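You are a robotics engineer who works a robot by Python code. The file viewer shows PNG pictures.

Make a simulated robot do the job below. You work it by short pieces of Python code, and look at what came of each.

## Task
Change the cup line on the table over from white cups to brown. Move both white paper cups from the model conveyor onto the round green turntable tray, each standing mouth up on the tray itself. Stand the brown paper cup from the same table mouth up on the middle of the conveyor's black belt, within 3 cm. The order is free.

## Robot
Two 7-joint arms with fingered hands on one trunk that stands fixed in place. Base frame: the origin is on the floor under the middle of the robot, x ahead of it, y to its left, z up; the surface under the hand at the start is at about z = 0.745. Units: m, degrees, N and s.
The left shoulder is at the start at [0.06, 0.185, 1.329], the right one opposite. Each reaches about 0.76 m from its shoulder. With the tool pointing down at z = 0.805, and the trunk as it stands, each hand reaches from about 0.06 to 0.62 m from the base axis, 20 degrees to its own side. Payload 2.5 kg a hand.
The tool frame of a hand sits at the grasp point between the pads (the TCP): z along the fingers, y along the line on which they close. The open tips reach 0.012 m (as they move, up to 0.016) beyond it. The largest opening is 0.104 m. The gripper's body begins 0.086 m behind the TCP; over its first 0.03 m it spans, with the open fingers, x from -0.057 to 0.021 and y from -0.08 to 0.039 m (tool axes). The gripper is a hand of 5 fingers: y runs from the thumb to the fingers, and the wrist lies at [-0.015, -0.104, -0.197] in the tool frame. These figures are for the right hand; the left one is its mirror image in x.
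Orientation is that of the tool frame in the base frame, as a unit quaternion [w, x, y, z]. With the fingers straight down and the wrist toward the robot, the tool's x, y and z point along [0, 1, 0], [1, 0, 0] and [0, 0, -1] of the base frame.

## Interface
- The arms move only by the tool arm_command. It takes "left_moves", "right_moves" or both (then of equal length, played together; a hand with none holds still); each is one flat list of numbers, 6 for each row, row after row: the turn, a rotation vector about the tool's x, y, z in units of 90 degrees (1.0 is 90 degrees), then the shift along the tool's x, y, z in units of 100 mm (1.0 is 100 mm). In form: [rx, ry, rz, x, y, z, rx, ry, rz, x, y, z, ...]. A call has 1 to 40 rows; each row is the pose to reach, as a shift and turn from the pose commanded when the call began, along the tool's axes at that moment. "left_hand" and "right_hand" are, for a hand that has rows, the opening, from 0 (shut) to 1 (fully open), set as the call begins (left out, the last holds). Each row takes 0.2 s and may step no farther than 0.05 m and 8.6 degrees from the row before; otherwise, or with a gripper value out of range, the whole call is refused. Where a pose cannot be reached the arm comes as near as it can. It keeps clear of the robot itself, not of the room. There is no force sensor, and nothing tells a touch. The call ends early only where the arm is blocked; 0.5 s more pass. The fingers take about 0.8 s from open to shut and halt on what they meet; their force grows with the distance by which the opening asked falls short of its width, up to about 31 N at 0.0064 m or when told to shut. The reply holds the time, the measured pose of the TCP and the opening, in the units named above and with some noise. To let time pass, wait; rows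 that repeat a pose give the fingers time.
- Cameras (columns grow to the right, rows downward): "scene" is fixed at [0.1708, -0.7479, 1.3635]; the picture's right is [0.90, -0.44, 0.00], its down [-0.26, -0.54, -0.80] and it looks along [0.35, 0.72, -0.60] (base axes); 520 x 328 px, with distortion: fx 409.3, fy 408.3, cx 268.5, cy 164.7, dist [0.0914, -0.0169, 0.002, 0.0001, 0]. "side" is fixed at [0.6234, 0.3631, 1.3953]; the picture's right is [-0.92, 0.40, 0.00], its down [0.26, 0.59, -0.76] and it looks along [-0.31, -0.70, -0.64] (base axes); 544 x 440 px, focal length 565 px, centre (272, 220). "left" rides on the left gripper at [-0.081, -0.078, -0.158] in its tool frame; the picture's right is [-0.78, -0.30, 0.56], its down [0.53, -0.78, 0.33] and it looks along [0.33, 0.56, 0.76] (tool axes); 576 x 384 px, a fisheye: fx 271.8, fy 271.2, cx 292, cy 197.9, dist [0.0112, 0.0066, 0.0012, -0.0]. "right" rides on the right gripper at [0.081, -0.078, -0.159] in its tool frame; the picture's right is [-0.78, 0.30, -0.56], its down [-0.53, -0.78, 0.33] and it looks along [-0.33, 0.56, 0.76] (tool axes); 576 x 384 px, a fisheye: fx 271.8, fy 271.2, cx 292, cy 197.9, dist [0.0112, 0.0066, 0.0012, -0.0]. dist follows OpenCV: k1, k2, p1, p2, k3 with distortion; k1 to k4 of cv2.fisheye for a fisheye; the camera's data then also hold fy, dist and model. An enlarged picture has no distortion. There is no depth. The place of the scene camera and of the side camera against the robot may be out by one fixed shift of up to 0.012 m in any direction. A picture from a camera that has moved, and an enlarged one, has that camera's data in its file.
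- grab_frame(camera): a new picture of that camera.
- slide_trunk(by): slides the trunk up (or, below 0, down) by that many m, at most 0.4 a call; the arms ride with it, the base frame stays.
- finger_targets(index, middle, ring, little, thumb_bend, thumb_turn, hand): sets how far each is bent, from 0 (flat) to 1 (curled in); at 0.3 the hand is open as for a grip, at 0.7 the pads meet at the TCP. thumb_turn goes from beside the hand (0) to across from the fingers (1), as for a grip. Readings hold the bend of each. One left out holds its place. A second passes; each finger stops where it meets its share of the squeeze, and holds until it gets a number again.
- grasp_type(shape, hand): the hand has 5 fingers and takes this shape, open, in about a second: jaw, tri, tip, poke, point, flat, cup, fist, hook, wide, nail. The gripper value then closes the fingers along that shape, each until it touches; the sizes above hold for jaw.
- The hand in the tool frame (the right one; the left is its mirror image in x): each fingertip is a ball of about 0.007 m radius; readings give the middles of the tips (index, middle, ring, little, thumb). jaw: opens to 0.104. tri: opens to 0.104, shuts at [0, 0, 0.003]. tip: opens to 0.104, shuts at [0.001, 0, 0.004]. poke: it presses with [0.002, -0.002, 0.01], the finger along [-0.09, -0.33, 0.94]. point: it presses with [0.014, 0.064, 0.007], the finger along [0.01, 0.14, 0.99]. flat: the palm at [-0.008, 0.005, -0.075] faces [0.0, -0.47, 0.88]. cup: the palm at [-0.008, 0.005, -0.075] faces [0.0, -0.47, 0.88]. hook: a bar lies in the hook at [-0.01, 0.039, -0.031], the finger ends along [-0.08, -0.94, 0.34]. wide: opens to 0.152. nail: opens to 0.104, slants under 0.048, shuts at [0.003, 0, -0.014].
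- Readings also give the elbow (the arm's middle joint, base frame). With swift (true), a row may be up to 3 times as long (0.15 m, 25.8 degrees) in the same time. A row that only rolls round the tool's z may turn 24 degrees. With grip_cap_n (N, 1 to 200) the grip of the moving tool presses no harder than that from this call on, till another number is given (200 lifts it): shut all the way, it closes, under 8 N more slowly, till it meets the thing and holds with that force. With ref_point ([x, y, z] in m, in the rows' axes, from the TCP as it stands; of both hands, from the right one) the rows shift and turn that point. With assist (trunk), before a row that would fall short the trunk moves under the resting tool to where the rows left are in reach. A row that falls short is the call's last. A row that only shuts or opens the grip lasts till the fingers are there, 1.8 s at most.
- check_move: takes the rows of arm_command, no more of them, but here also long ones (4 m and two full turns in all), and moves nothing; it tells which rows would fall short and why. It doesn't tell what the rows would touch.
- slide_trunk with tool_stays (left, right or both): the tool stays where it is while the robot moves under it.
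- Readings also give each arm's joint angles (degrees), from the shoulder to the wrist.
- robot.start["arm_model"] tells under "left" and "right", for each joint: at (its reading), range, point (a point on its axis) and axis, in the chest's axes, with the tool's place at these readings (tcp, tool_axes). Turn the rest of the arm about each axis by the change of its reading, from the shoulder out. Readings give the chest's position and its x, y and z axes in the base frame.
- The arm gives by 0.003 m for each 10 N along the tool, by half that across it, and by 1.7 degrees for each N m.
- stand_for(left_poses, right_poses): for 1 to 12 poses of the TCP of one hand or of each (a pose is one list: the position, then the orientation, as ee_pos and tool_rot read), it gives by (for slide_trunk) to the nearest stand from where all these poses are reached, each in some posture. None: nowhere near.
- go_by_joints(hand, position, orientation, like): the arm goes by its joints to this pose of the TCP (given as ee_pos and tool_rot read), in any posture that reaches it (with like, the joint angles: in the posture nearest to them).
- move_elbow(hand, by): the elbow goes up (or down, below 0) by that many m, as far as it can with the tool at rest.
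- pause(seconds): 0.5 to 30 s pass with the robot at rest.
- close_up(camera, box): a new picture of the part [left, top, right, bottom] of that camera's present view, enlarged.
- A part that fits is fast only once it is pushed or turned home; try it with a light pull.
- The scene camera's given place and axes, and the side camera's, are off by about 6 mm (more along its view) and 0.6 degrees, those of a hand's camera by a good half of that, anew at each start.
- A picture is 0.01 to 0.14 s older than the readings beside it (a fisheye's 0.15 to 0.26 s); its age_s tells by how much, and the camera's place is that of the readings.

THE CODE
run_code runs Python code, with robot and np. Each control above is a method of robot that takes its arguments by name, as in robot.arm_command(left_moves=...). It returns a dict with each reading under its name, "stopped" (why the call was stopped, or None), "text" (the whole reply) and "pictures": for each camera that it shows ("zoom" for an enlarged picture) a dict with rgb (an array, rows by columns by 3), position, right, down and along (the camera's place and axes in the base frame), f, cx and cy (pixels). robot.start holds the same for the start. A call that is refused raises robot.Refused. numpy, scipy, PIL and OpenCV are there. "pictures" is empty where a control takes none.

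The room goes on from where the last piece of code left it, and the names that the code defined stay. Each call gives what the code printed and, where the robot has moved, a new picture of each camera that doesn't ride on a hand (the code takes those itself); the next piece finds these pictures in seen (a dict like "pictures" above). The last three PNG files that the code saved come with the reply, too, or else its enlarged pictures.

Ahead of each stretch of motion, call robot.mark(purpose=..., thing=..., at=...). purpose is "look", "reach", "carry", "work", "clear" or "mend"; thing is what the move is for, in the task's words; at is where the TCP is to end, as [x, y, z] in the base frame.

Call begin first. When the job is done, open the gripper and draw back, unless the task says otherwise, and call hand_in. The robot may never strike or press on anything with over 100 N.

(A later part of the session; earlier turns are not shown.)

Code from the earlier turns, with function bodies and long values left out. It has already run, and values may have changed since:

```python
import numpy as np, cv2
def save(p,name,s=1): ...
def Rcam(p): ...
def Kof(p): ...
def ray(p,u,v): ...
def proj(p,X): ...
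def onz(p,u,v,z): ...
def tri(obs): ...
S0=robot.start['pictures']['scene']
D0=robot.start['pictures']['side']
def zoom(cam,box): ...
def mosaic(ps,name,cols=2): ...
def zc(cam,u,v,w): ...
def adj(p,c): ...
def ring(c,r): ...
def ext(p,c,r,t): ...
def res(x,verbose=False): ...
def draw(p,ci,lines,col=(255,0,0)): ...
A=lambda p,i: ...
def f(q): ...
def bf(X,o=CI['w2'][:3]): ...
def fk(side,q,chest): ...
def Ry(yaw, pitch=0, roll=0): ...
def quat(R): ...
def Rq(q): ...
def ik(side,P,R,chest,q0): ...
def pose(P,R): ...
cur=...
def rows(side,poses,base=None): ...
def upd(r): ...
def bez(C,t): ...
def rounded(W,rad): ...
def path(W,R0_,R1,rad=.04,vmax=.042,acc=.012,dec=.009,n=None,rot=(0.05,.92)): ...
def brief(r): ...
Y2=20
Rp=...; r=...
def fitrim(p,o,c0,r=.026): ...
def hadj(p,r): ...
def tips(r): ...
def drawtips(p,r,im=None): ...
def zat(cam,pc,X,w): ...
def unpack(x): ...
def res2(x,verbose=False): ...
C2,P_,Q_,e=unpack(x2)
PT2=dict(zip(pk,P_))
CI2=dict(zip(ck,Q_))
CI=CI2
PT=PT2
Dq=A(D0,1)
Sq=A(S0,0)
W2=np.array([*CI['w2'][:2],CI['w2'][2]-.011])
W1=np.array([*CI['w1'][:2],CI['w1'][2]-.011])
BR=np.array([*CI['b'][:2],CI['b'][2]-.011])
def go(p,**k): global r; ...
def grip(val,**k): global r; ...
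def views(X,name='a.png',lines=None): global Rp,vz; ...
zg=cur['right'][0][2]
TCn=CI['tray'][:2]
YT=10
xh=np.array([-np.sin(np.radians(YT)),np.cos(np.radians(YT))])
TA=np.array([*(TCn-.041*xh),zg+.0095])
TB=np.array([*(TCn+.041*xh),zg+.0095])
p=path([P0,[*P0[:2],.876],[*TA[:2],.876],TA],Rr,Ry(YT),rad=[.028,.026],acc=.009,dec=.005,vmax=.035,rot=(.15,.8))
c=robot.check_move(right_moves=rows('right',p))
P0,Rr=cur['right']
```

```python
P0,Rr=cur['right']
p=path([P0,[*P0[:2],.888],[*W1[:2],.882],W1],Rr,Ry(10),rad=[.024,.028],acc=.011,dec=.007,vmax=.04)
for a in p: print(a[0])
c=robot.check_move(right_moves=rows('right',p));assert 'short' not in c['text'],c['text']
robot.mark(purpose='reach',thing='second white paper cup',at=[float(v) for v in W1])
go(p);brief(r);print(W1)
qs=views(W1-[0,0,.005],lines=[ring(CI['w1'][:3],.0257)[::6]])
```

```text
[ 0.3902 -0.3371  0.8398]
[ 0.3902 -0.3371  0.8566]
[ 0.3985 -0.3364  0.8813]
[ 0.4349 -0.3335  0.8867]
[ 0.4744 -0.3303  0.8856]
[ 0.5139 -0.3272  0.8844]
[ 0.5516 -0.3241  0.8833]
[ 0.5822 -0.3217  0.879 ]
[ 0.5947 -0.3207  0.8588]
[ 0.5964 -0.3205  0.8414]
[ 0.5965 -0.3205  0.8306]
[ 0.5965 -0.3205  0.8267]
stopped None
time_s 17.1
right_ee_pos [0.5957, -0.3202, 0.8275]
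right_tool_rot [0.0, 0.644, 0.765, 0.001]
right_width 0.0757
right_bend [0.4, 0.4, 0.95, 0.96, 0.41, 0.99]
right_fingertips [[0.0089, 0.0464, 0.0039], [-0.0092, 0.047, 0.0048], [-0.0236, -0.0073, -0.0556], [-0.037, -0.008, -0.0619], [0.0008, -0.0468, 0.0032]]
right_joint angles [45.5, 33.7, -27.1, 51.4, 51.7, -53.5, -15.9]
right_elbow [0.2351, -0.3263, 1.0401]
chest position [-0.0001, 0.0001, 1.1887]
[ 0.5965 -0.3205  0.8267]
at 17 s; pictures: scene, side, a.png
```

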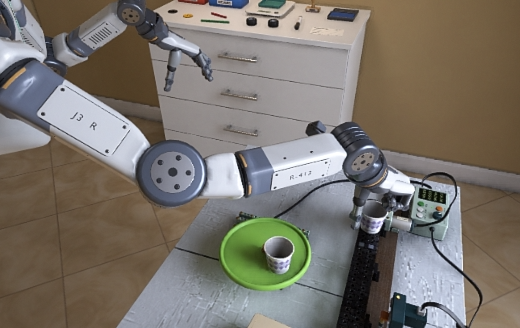

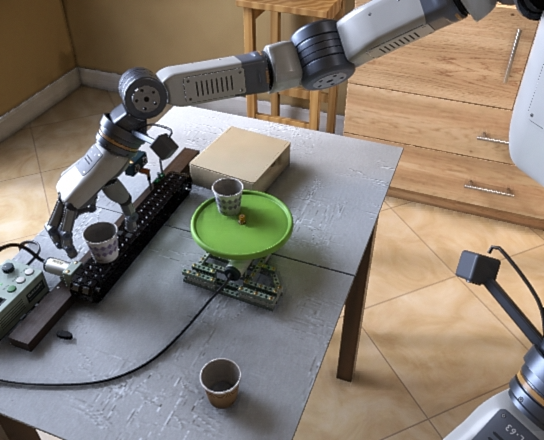

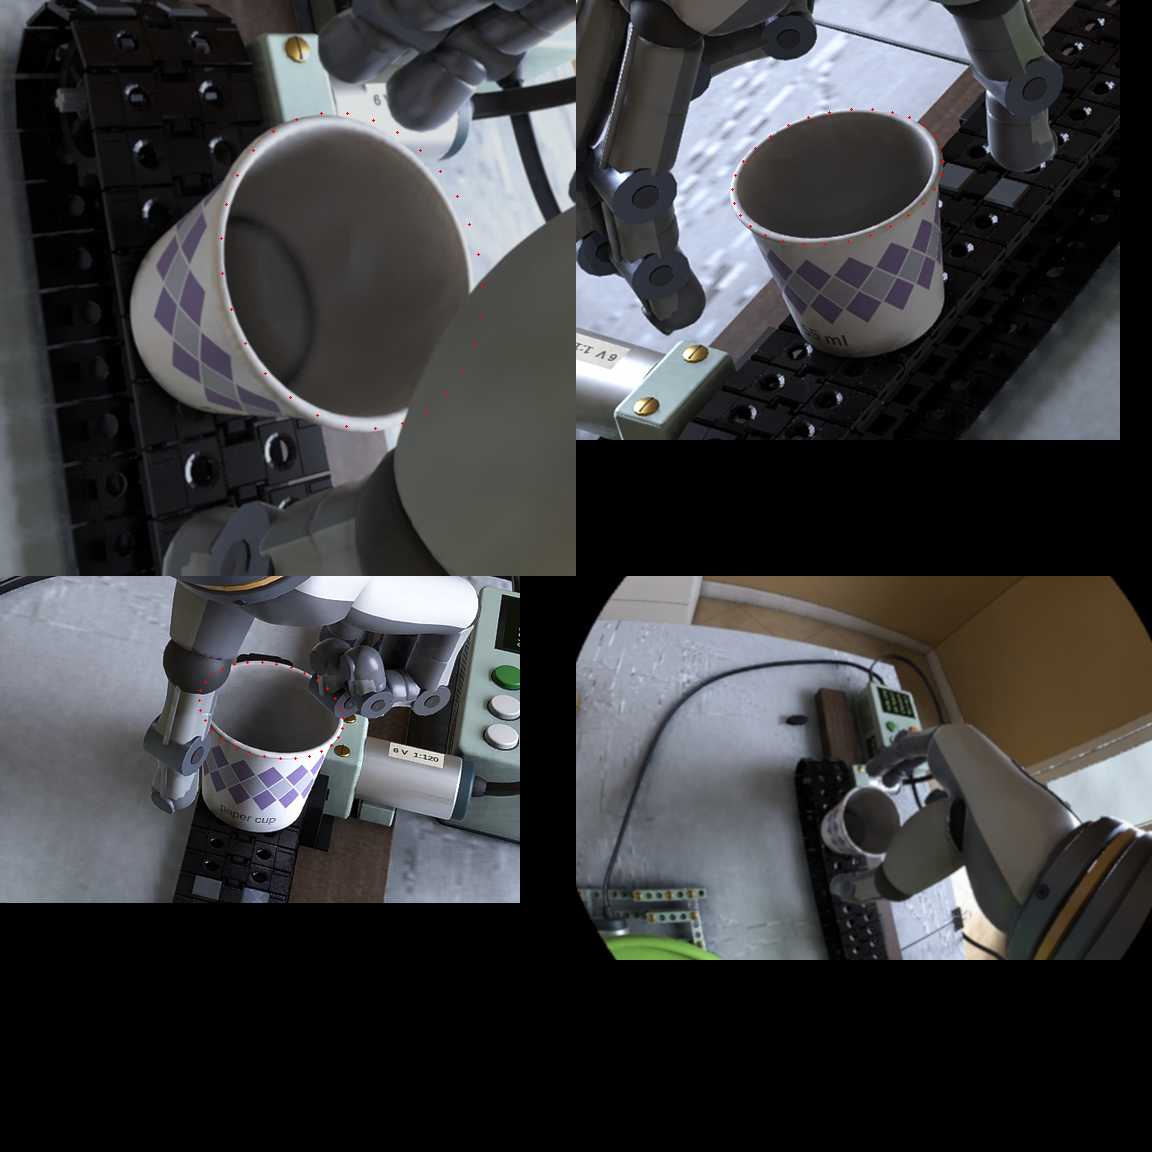

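```python
grip(0.0,grip_cap_n=2);brief(r)
assert .032<r['right_width']<.052
qs=views(W1-[0,0,.005],name='b.png',lines=[ring(CI['w1'][:3],.0257)[::6]])
P0,Rr=cur['right'];TB[2]=P0[2]+.008
p=path([P0,[*P0[:2],.878],[*TB[:2],.878],TB],Rr,Ry(YT),rad=[.028,.026],acc=.009,dec=.005,vmax=.038)
c=robot.check_move(right_moves=rows('right',p));assert 'short' not in c['text'],c['text']
robot.mark(purpose='carry',thing='second white paper cup',at=[float(v) for v in TB])
go(p);brief(r);print(TB)
qs=views(TB-[0,0,.01],lines=[ring([*TB[:2],.8015],.0185)[::6],ring([*TB[:2],.847],.0257)[::6]])
```

```text
stopped None
time_s 18.8
right_ee_pos [0.5956, -0.3204, 0.8277]
right_tool_rot [0.0, 0.644, 0.765, 0.001]
right_width 0.0401
right_bend [0.55, 0.56, 0.96, 0.96, 0.53, 1.0]
right_fingertips [[0.0078, 0.0263, 0.0045], [-0.0078, 0.0248, 0.0039], [-0.0243, -0.0075, -0.0554], [-0.037, -0.008, -0.0619], [0.0001, -0.0305, 0.0025]]
right_joint angles [45.4, 33.7, -27.1, 51.5, 51.7, -53.5, -15.8]
right_elbow [0.2351, -0.3263, 1.0401]
chest position [-0.0001, 0.0001, 1.1887]
stopped None
time_s 21.9
right_ee_pos [0.3756, -0.2554, 0.8356]
right_tool_rot [0.004, 0.64, 0.768, -0.002]
right_width 0.0384
right_bend [0.57, 0.57, 0.97, 0.98, 0.54, 1.0]
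right_fingertips [[0.0083, 0.0248, 0.0045], [-0.0074, 0.0243, 0.0046], [-0.0251, -0.007, -0.0592], [-0.0364, -0.0072, -0.0649], [0.0004, -0.0275, 0.0027]]
right_joint angles [-12.9, 59.9, -9.2, 123.7, 35.8, -55.1, 28.2]
right_elbow [0.0492, -0.4165, 1.0514]
chest position [-0.0001, 0.0001, 1.1887]
[ 0.3749 -0.2556  0.8357]
at 22 s; pictures: scene, side, b.png, a.png
```

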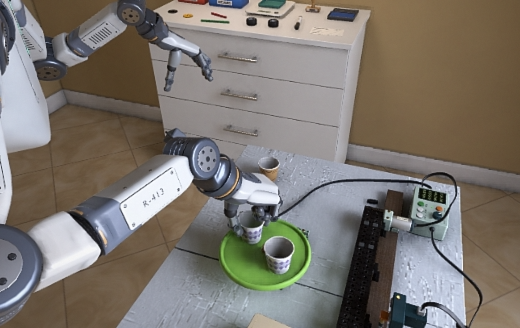

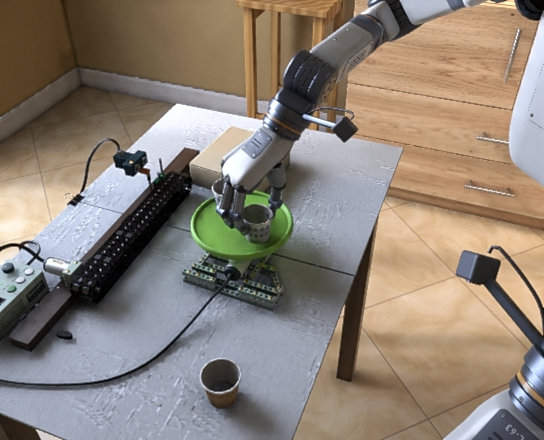

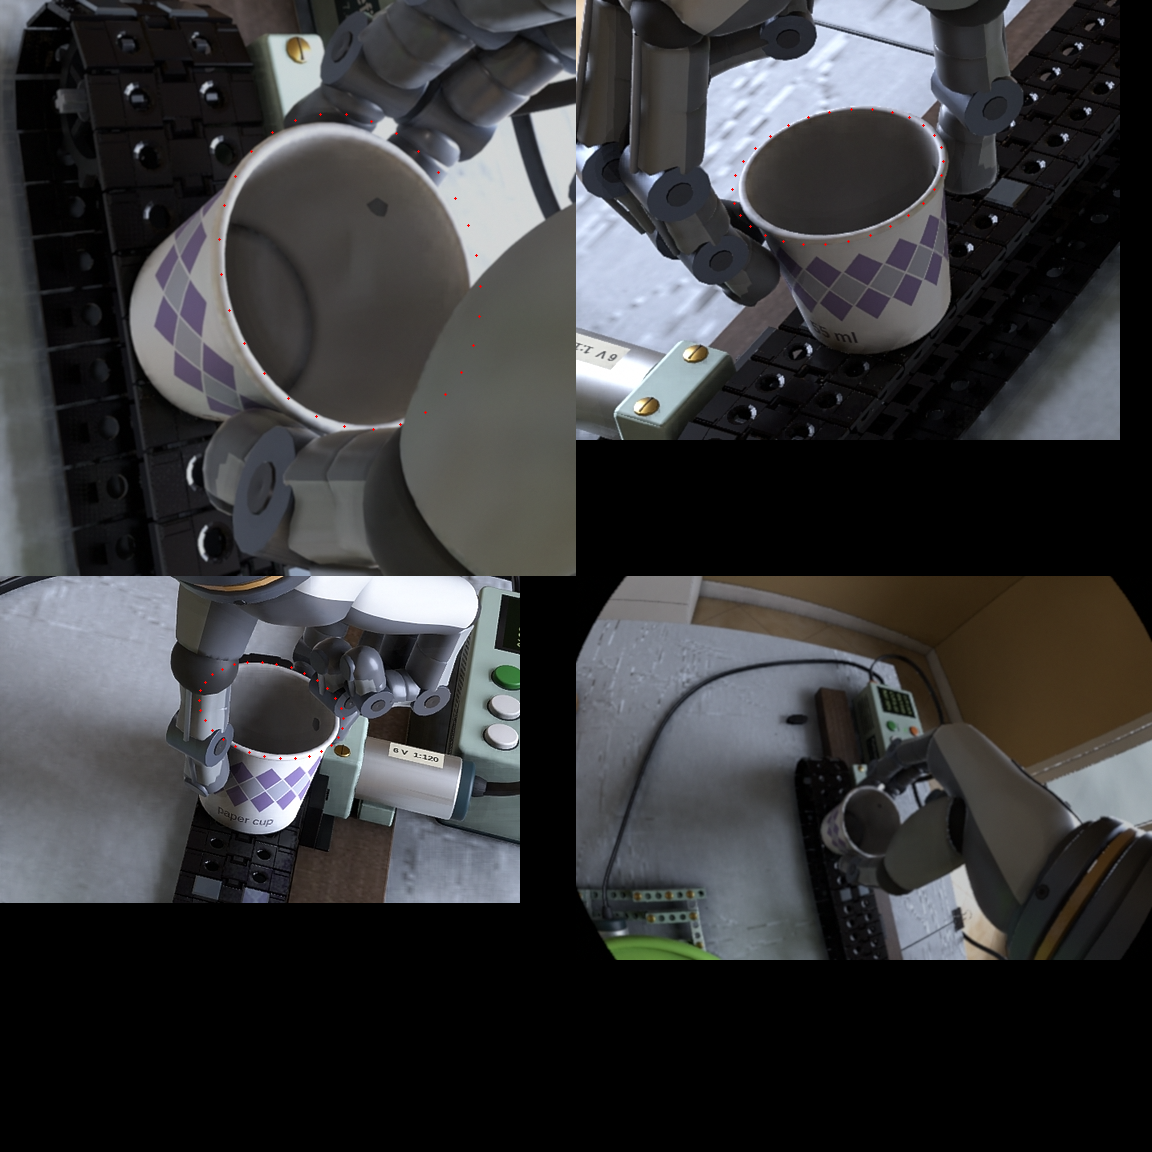

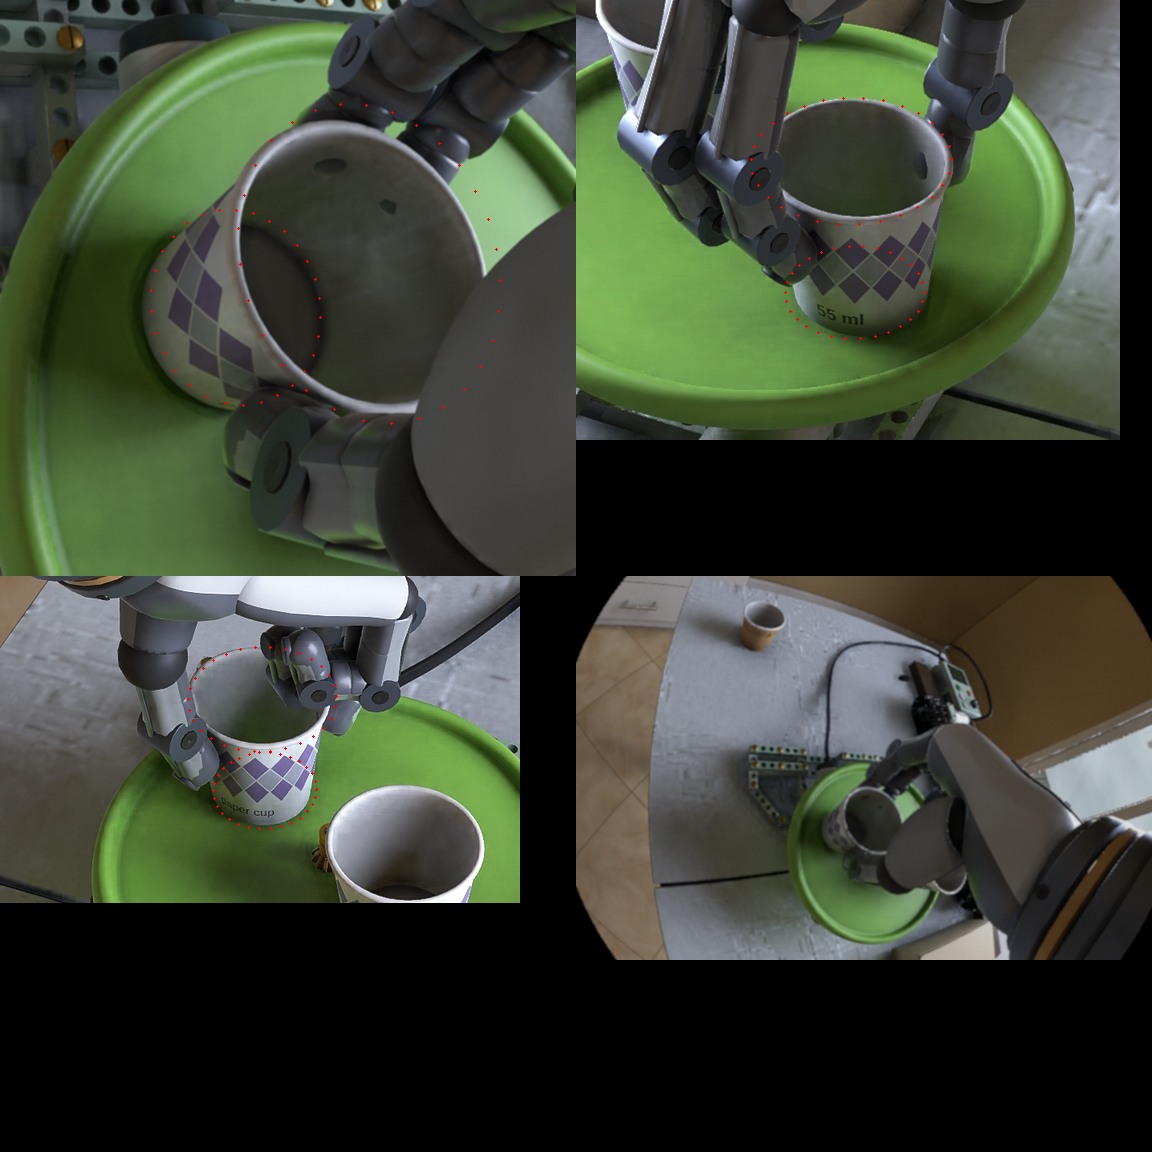

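```python
robot.mark(purpose='clear',thing='second white paper cup',at=[float(TB[0]),float(TB[1]),.875])
grip(0.75);print(r['right_width'])
assert r['right_width']>.07
qs=views(TB-[0,0,.01],name='b.png',lines=[ring([*TB[:2],.8015],.0185)[::6],ring([*TB[:2],.847],.0257)[::6]])
P0,Rr=cur['right']
p=path([P0,[*P0[:2],.895],[*BR[:2],.845],BR],Rr,Ry(10),rad=[.026,.035],acc=.011,dec=.007,vmax=.04)
for a in p: print(a[0])
c=robot.check_move(right_moves=rows('right',p));assert 'short' not in c['text'],c['text']
robot.mark(purpose='reach',thing='brown paper cup',at=[float(v) for v in BR])
go(p);brief(r);print(BR)
qs=views(BR-[0,0,.005],lines=[ring(CI['b'][:3],.0259)[::6]])
```

```text
0.0761
[ 0.3754 -0.2556  0.8411]
[ 0.3754 -0.2556  0.8567]
[ 0.3773 -0.2527  0.8816]
[ 0.3952 -0.2249  0.8877]
[ 0.4155 -0.1934  0.8802]
[ 0.4358 -0.162   0.8727]
[ 0.4561 -0.1305  0.8652]
[ 0.4763 -0.0991  0.8577]
[ 0.4952 -0.0699  0.8503]
[ 0.5068 -0.0518  0.8317]
[ 0.5102 -0.0466  0.8099]
[ 0.5106 -0.0459  0.7936]
[ 0.5106 -0.0459  0.7836]
[ 0.5106 -0.0459  0.7799]
stopped None
time_s 26.4
right_ee_pos [0.5114, -0.0471, 0.7778]
right_tool_rot [-0.001, 0.643, 0.766, 0.002]
right_width 0.0762
right_bend [0.4, 0.4, 0.95, 0.96, 0.41, 0.99]
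right_fingertips [[0.0091, 0.046, 0.0043], [-0.0079, 0.0463, 0.0036], [-0.0252, -0.0068, -0.056], [-0.0362, -0.0084, -0.0619], [0.0, -0.047, 0.0034]]
right_joint angles [29.7, 14.4, -43.9, 82.8, 10.8, -63.8, 33.4]
right_elbow [0.2036, -0.2378, 0.9673]
chest position [-0.0001, 0.0001, 1.1887]
[ 0.5106 -0.0459  0.7799]
at 26 s; pictures: scene, side, b.png, a.png
```

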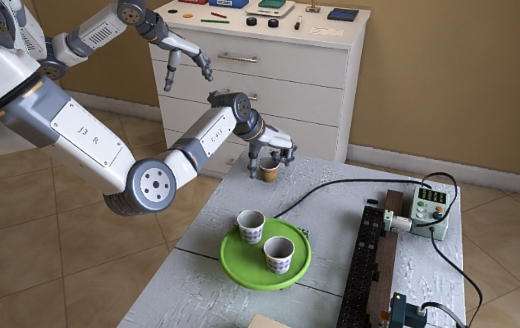

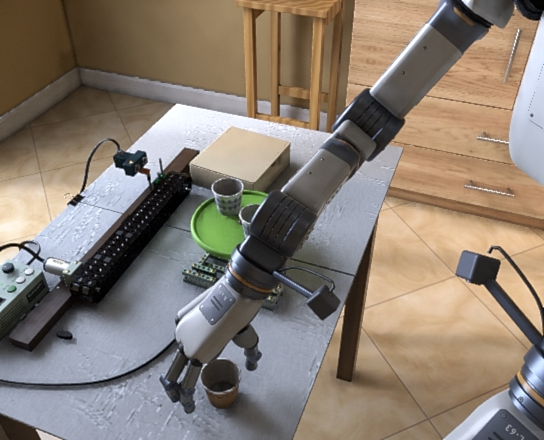

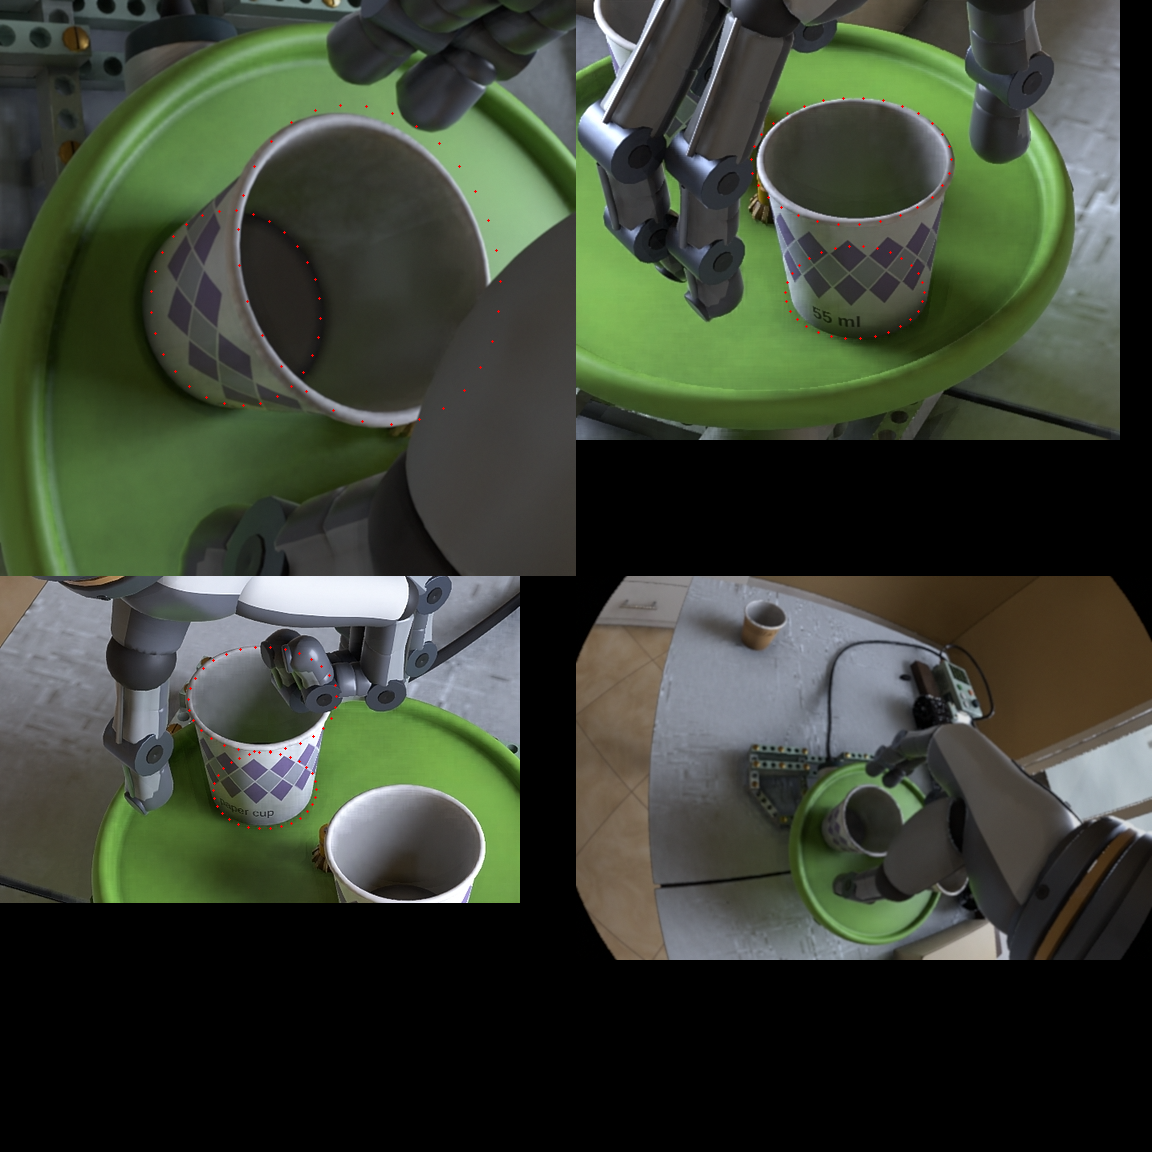

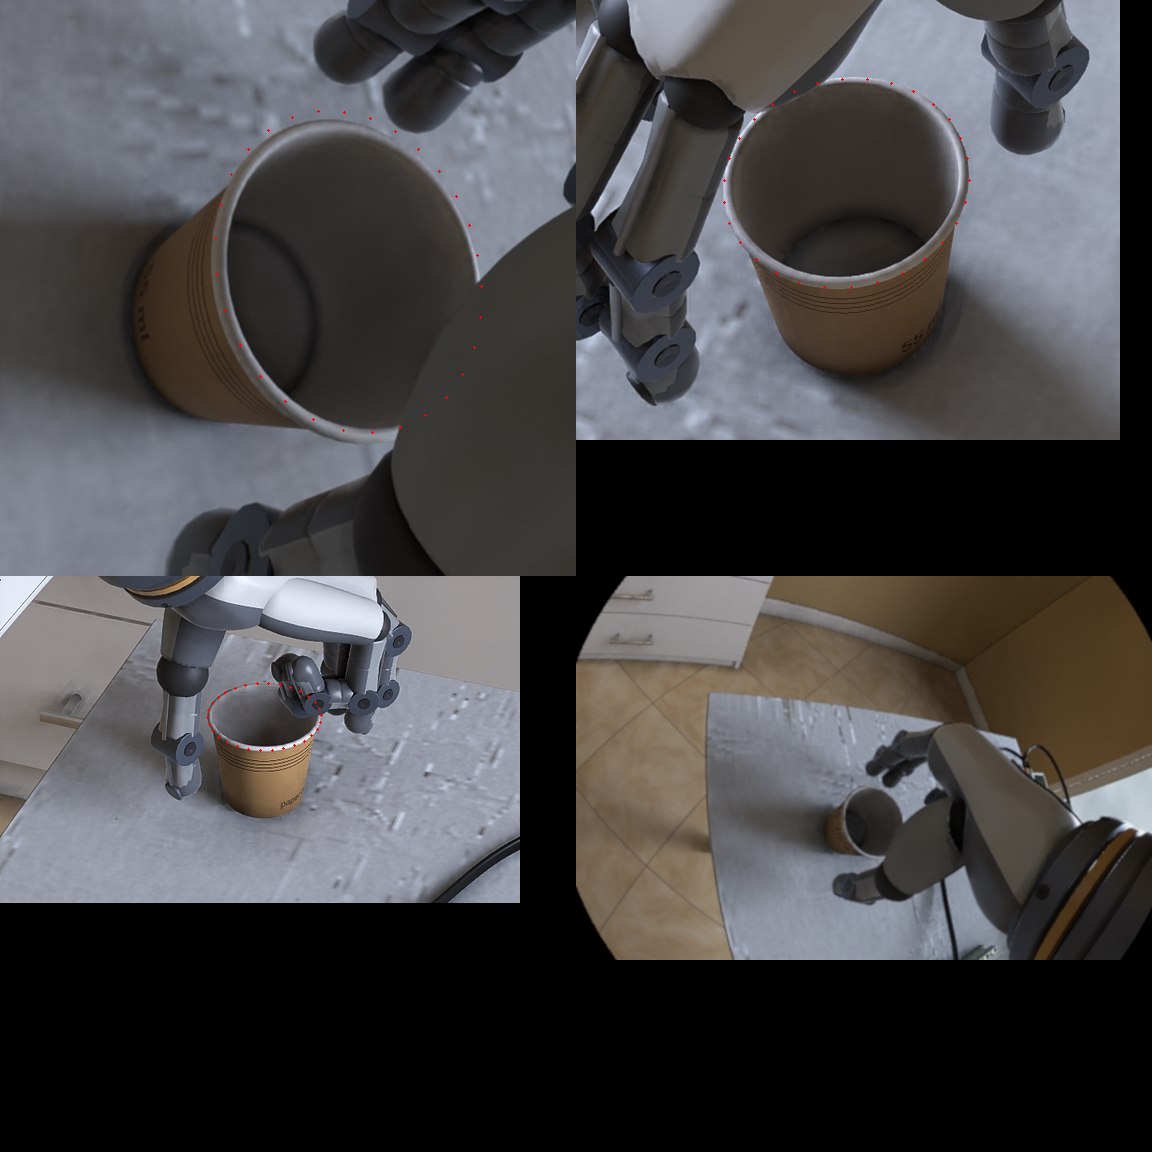

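```python
grip(0.0,grip_cap_n=2);brief(r)
assert .032<r['right_width']<.052
qs=views(BR-[0,0,.005],name='b.png',lines=[ring(CI['b'][:3],.0259)[::6]])
P0,Rr=cur['right']
BM=np.array([.535,-.382]);off=np.array([.001,.0002])
MID=np.array([*(BM+off),P0[2]+.0468])
p=path([P0,[*P0[:2],.845],[*MID[:2],.872],MID],Rr,Ry(10),rad=[.04,.028],acc=.009,dec=.005,vmax=.04)
for a in p: print(a[0])
c=robot.check_move(right_moves=rows('right',p));assert 'short' not in c['text'],c['text']
robot.mark(purpose='carry',thing='brown paper cup',at=[float(v) for v in MID])
go(p);brief(r);print(MID)
qs=views(MID-[0,0,.01],lines=[ring([*BM,.7927],.0187)[::6],ring([*BM,.838],.0259)[::6]])
```

```text
stopped None
time_s 28.3
right_ee_pos [0.5114, -0.0471, 0.7782]
right_tool_rot [-0.001, 0.643, 0.766, 0.002]
right_width 0.0383
right_bend [0.55, 0.56, 0.96, 0.97, 0.54, 1.0]
right_fingertips [[0.0089, 0.0261, 0.0037], [-0.0077, 0.0264, 0.0044], [-0.025, -0.0077, -0.0574], [-0.0358, -0.0083, -0.0624], [0.0, -0.0292, 0.003]]
right_joint angles [29.7, 14.5, -43.9, 82.9, 10.8, -63.8, 33.4]
right_elbow [0.2036, -0.2378, 0.9673]
chest position [-0.0001, 0.0001, 1.1887]
[ 0.5114 -0.0471  0.7831]
[ 0.5114 -0.0471  0.7965]
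[ 0.5115 -0.0491  0.8183]
[ 0.513  -0.0689  0.8405]
[ 0.5157 -0.1055  0.8497]
[ 0.5185 -0.1443  0.8528]
[ 0.5214 -0.1831  0.856 ]
[ 0.5242 -0.2219  0.8591]
[ 0.5271 -0.2607  0.8622]
[ 0.5297 -0.2967  0.8651]
[ 0.532  -0.3279  0.8676]
[ 0.534  -0.3543  0.8698]
[ 0.5355 -0.3743  0.8632]
[ 0.5359 -0.381   0.8477]
[ 0.536  -0.3818  0.8354]
[ 0.536  -0.3818  0.8278]
[ 0.536  -0.3818  0.825 ]
stopped None
time_s 32.2
right_ee_pos [0.5335, -0.3818, 0.8268]
right_tool_rot [0.001, 0.644, 0.765, -0.002]
right_width 0.0374
right_bend [0.57, 0.57, 0.97, 0.98, 0.54, 1.0]
right_fingertips [[0.0076, 0.0241, 0.0041], [-0.008, 0.024, 0.0042], [-0.025, -0.0055, -0.0598], [-0.0371, -0.0073, -0.0652], [0.0001, -0.0265, 0.0029]]
right_joint angles [31.7, 46.5, -20.5, 65.1, 60.3, -54.7, -18.4]
right_elbow [0.177, -0.3737, 1.0367]
chest position [-0.0001, 0.0001, 1.189]
[ 0.536  -0.3818  0.825 ]
at 32 s; pictures: scene, side, b.png, a.png
```

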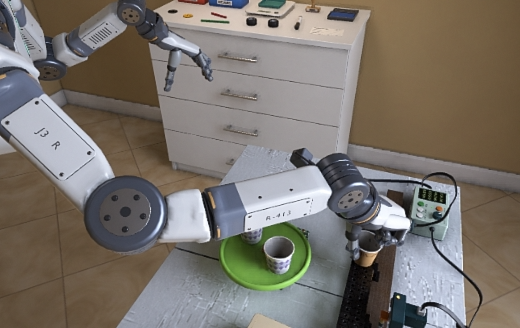

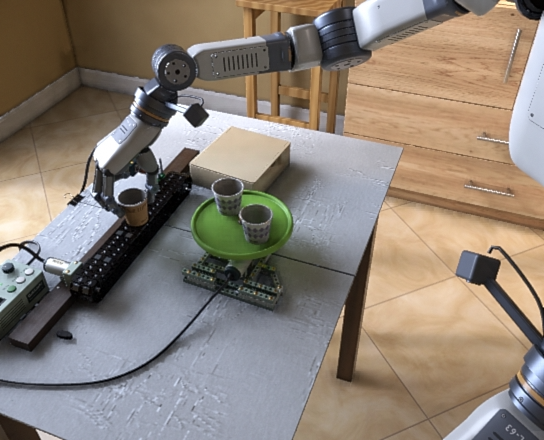

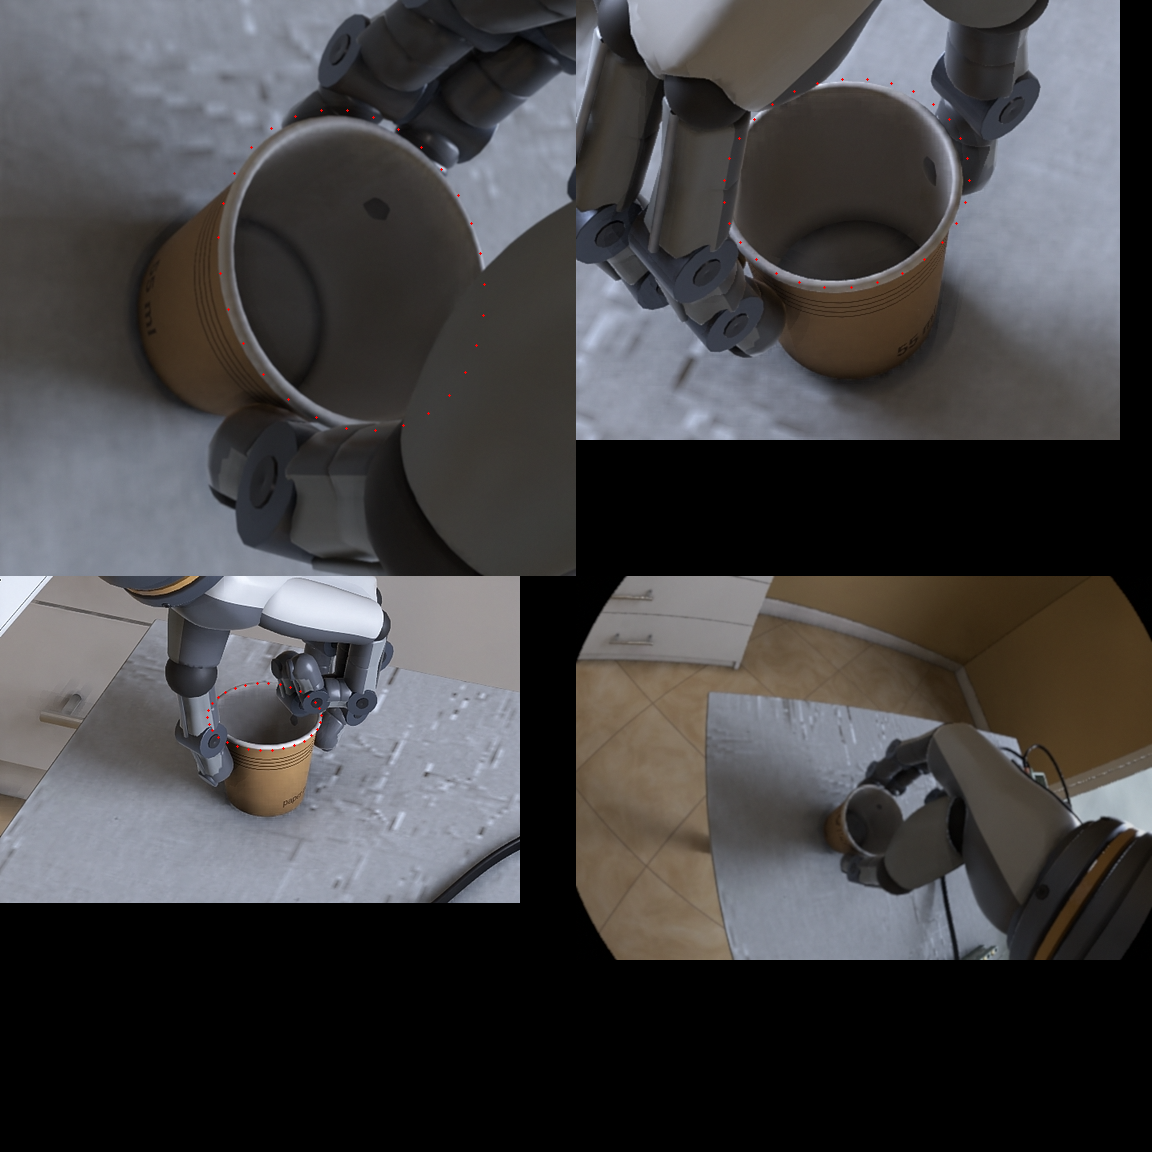

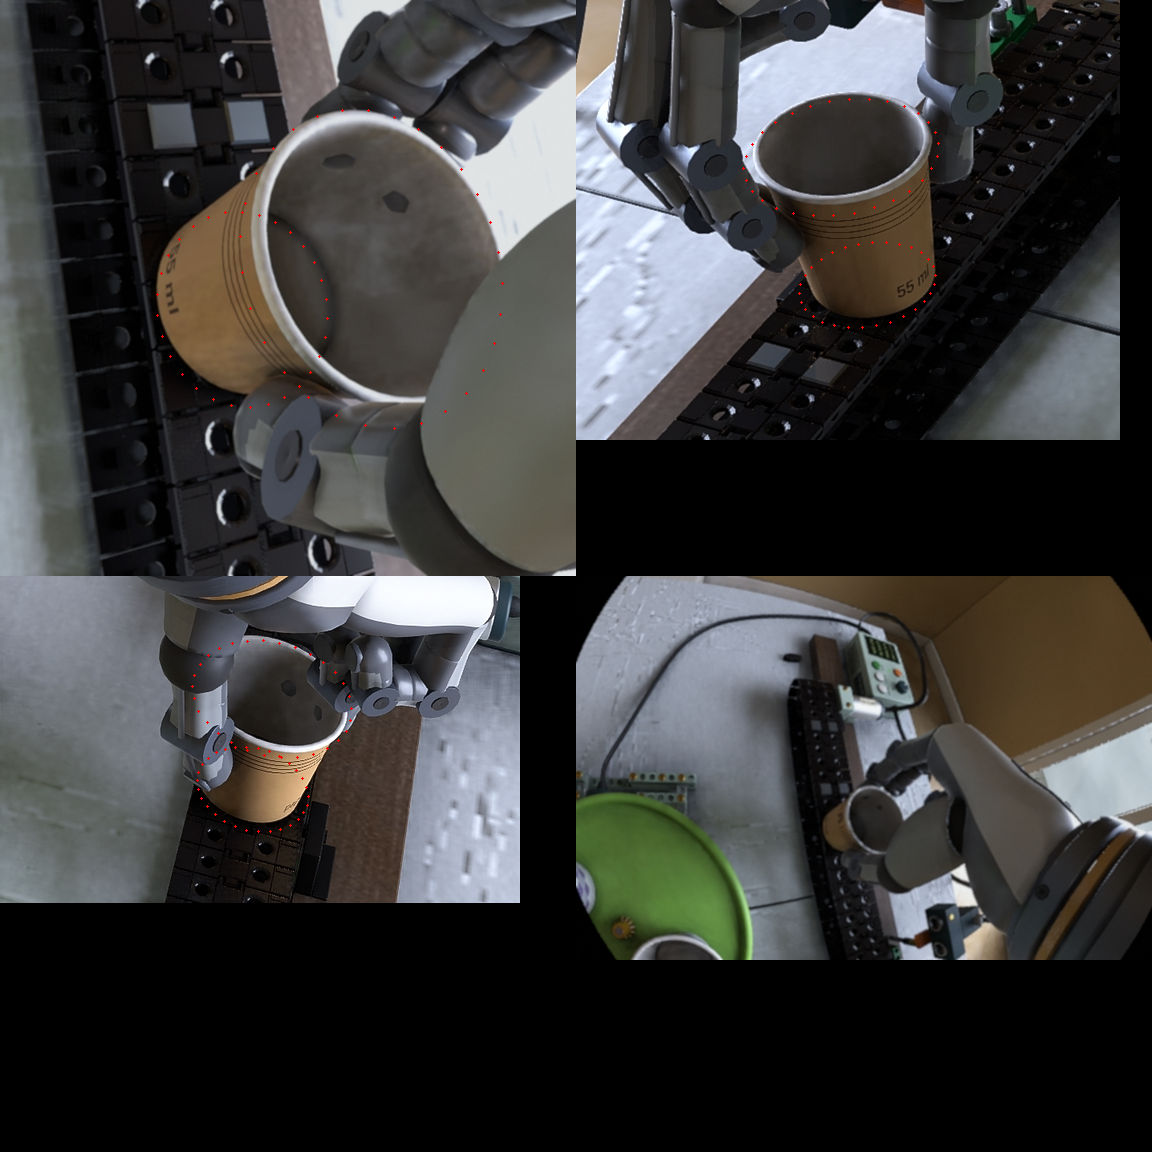

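```python
P0,Rr=cur['right']
go([(P0+[.0008,0,-.0032],Rr)]);print(r['right_ee_pos'],r['right_width'])
qs=views(MID-[0,0,.01],name='b.png',lines=[ring([*BM,.7927],.0187)[::6],ring([*BM,.838],.0259)[::6]])
assert r['right_ee_pos'][2]<.8255
robot.mark(purpose='clear',thing='brown paper cup',at=[.48,-.36,.93])
grip(0.8);brief(r)
qs=views(MID-[0,0,.01],lines=[ring([*BM,.7927],.0187)[::6],ring([*BM,.838],.0259)[::6]])
```

```text
[0.5338, -0.3811, 0.8239] 0.0374
stopped None
time_s 34.0
right_ee_pos [0.5338, -0.3813, 0.8239]
right_tool_rot [0.001, 0.644, 0.765, -0.002]
right_width 0.082
right_bend [0.38, 0.38, 0.95, 0.96, 0.39, 0.99]
right_fingertips [[0.0093, 0.048, 0.0042], [-0.0075, 0.0483, 0.0037], [-0.0247, -0.0072, -0.0551], [-0.037, -0.0089, -0.0617], [-0.0015, -0.0507, 0.003]]
right_joint angles [31.6, 46.2, -20.6, 64.6, 60.3, -54.3, -18.7]
right_elbow [0.1784, -0.3747, 1.0354]
chest position [-0.0001, 0.0001, 1.189]
at 34 s; pictures: scene, side, b.png, a.png
```

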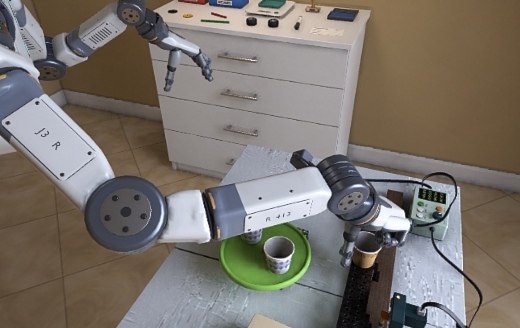

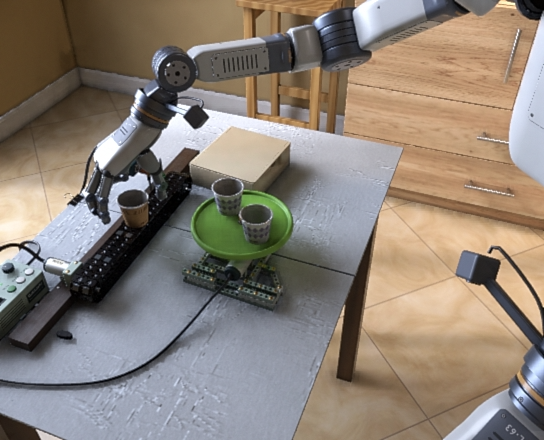

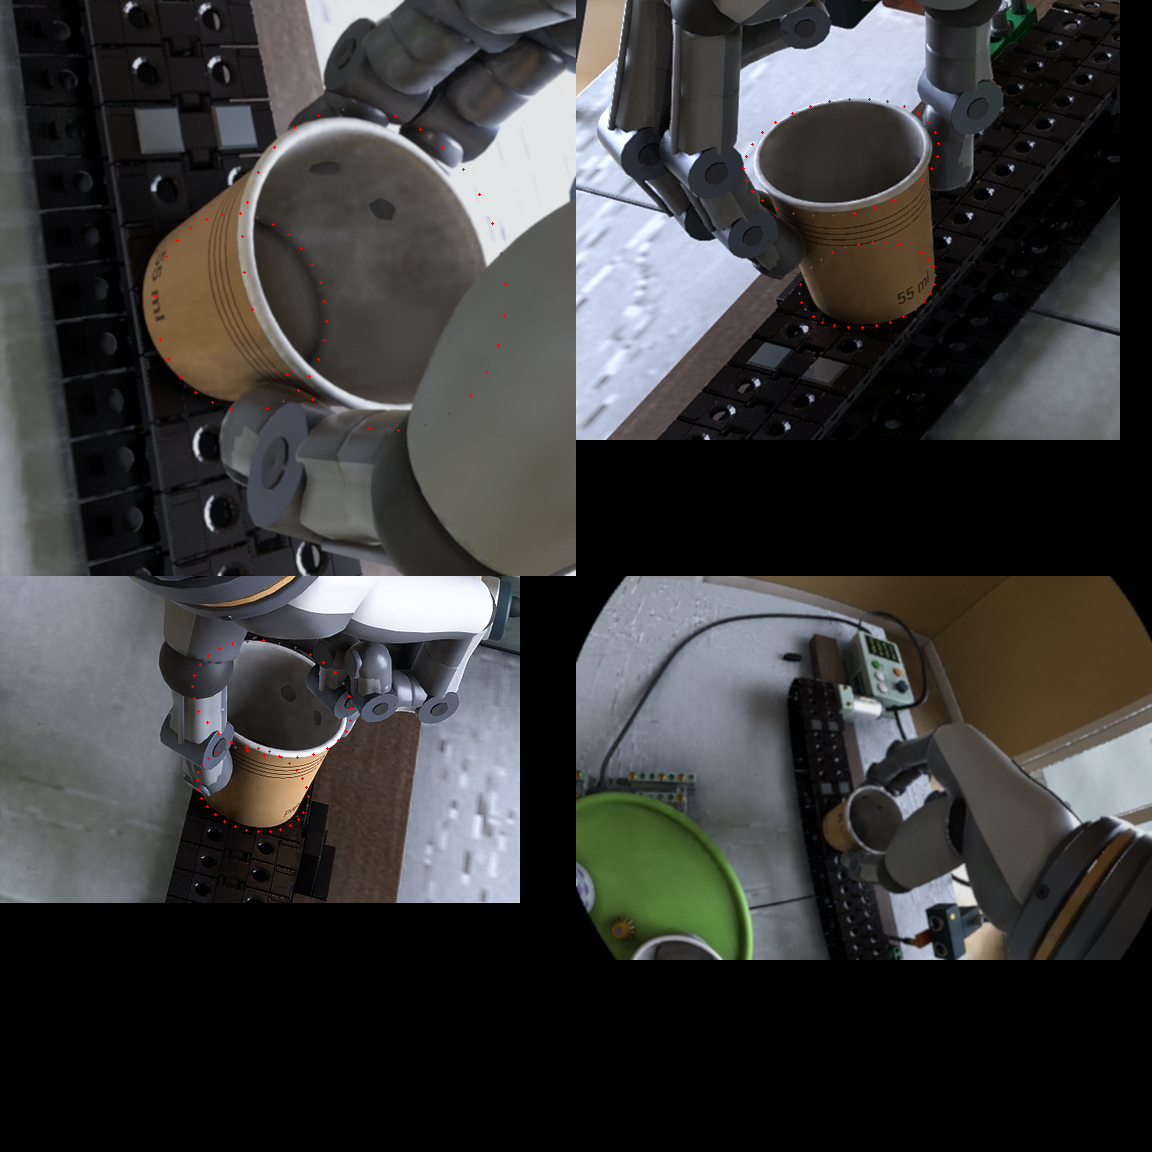

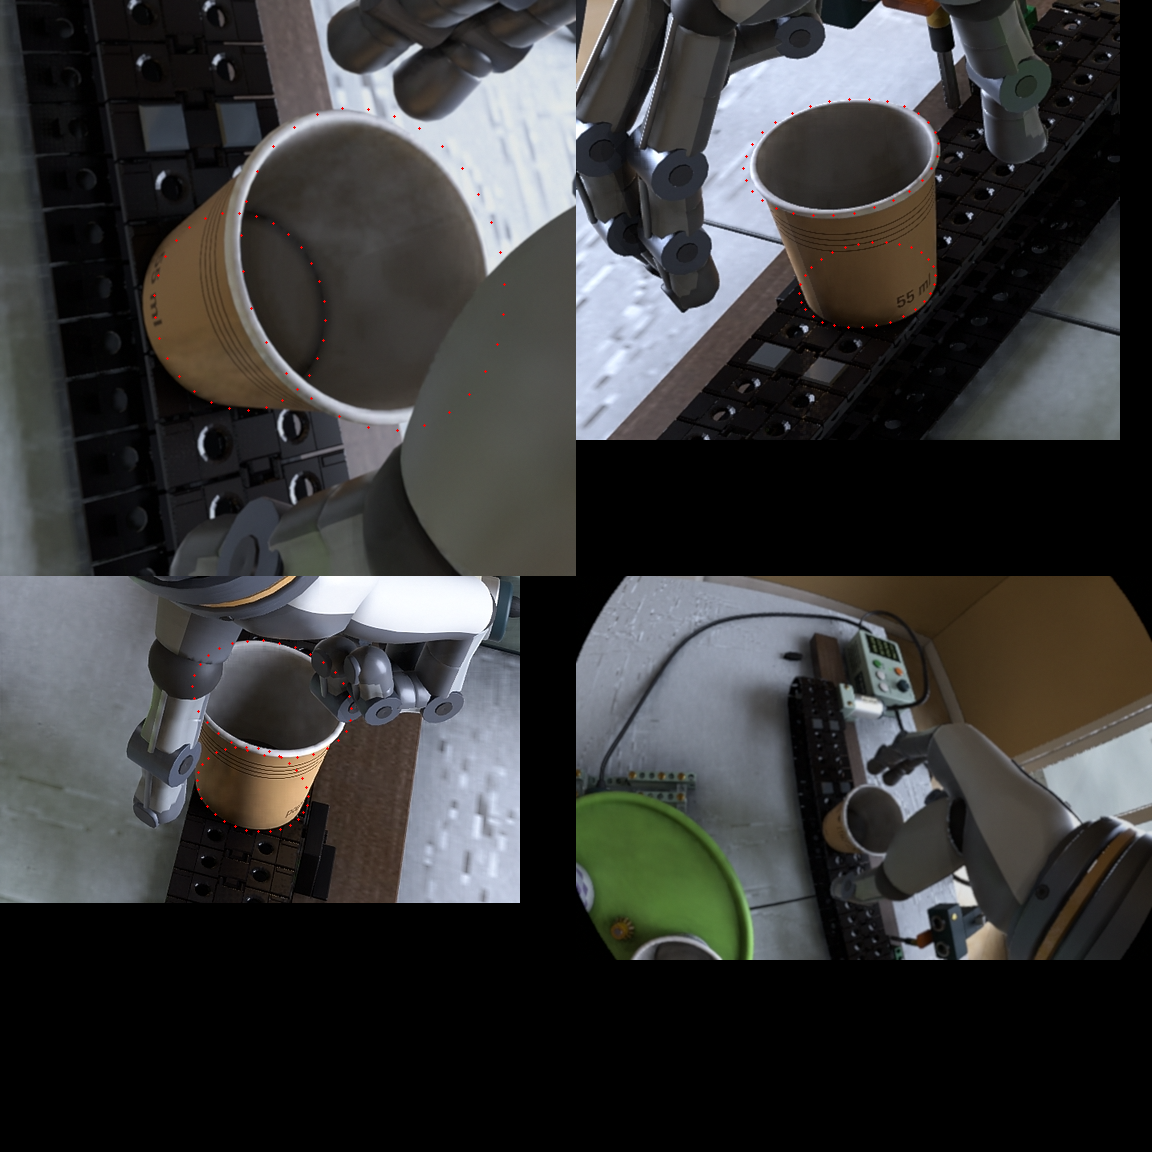

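```python
P0,Rr=cur['right']
E=np.array([.47,-.35,.96])
p=path([P0,[*P0[:2],.905],E],Rr,Rr,rad=.035,acc=.011,dec=.009,vmax=.04)
c=robot.check_move(right_moves=rows('right',p));assert 'short' not in c['text'],c['text']
robot.mark(purpose='clear',thing='brown paper cup',at=[float(v) for v in E])
go(p,right_hand=1.0);brief(r)
Rp=robot.grab_frame(camera='right')['pictures']['right']
f1=zat('side',Dq,[*BM,.81],92);f2=zat('side',Dq,[*TCn,.815],130);f3=zat('scene',Sq,[*BM,.81],100);f4=zat('scene',Sq,[*TCn,.815],130)
mosaic([draw(A(f1,1),None,[ring([*BM,.838],.0259)[::6]]),f2,draw(A(f3,0),None,[ring([*BM,.838],.0259)[::6]]),f4],'a.png')
save(Rp,'b.png',2)
save(zat('scene',Sq,PT['gled'],90),'c.png')
```

```text
stopped None
time_s 36.3
right_ee_pos [0.473, -0.3503, 0.9589]
right_tool_rot [0.001, 0.644, 0.765, -0.003]
right_width 0.1019
right_bend [0.31, 0.3, 0.95, 0.96, 0.3, 0.97]
right_fingertips [[0.0085, 0.0572, 0.0031], [-0.0082, 0.059, 0.0032], [-0.0247, -0.0072, -0.0551], [-0.0359, -0.0074, -0.0622], [-0.0001, -0.0599, 0.0023]]
right_joint angles [22.8, 64.2, -10.3, 100.3, 65.1, -70.7, 4.5]
right_elbow [0.1263, -0.4286, 1.0879]
chest position [-0.0001, 0.0001, 1.189]
at 36 s; pictures: scene, side, a.png, b.png, c.png
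```

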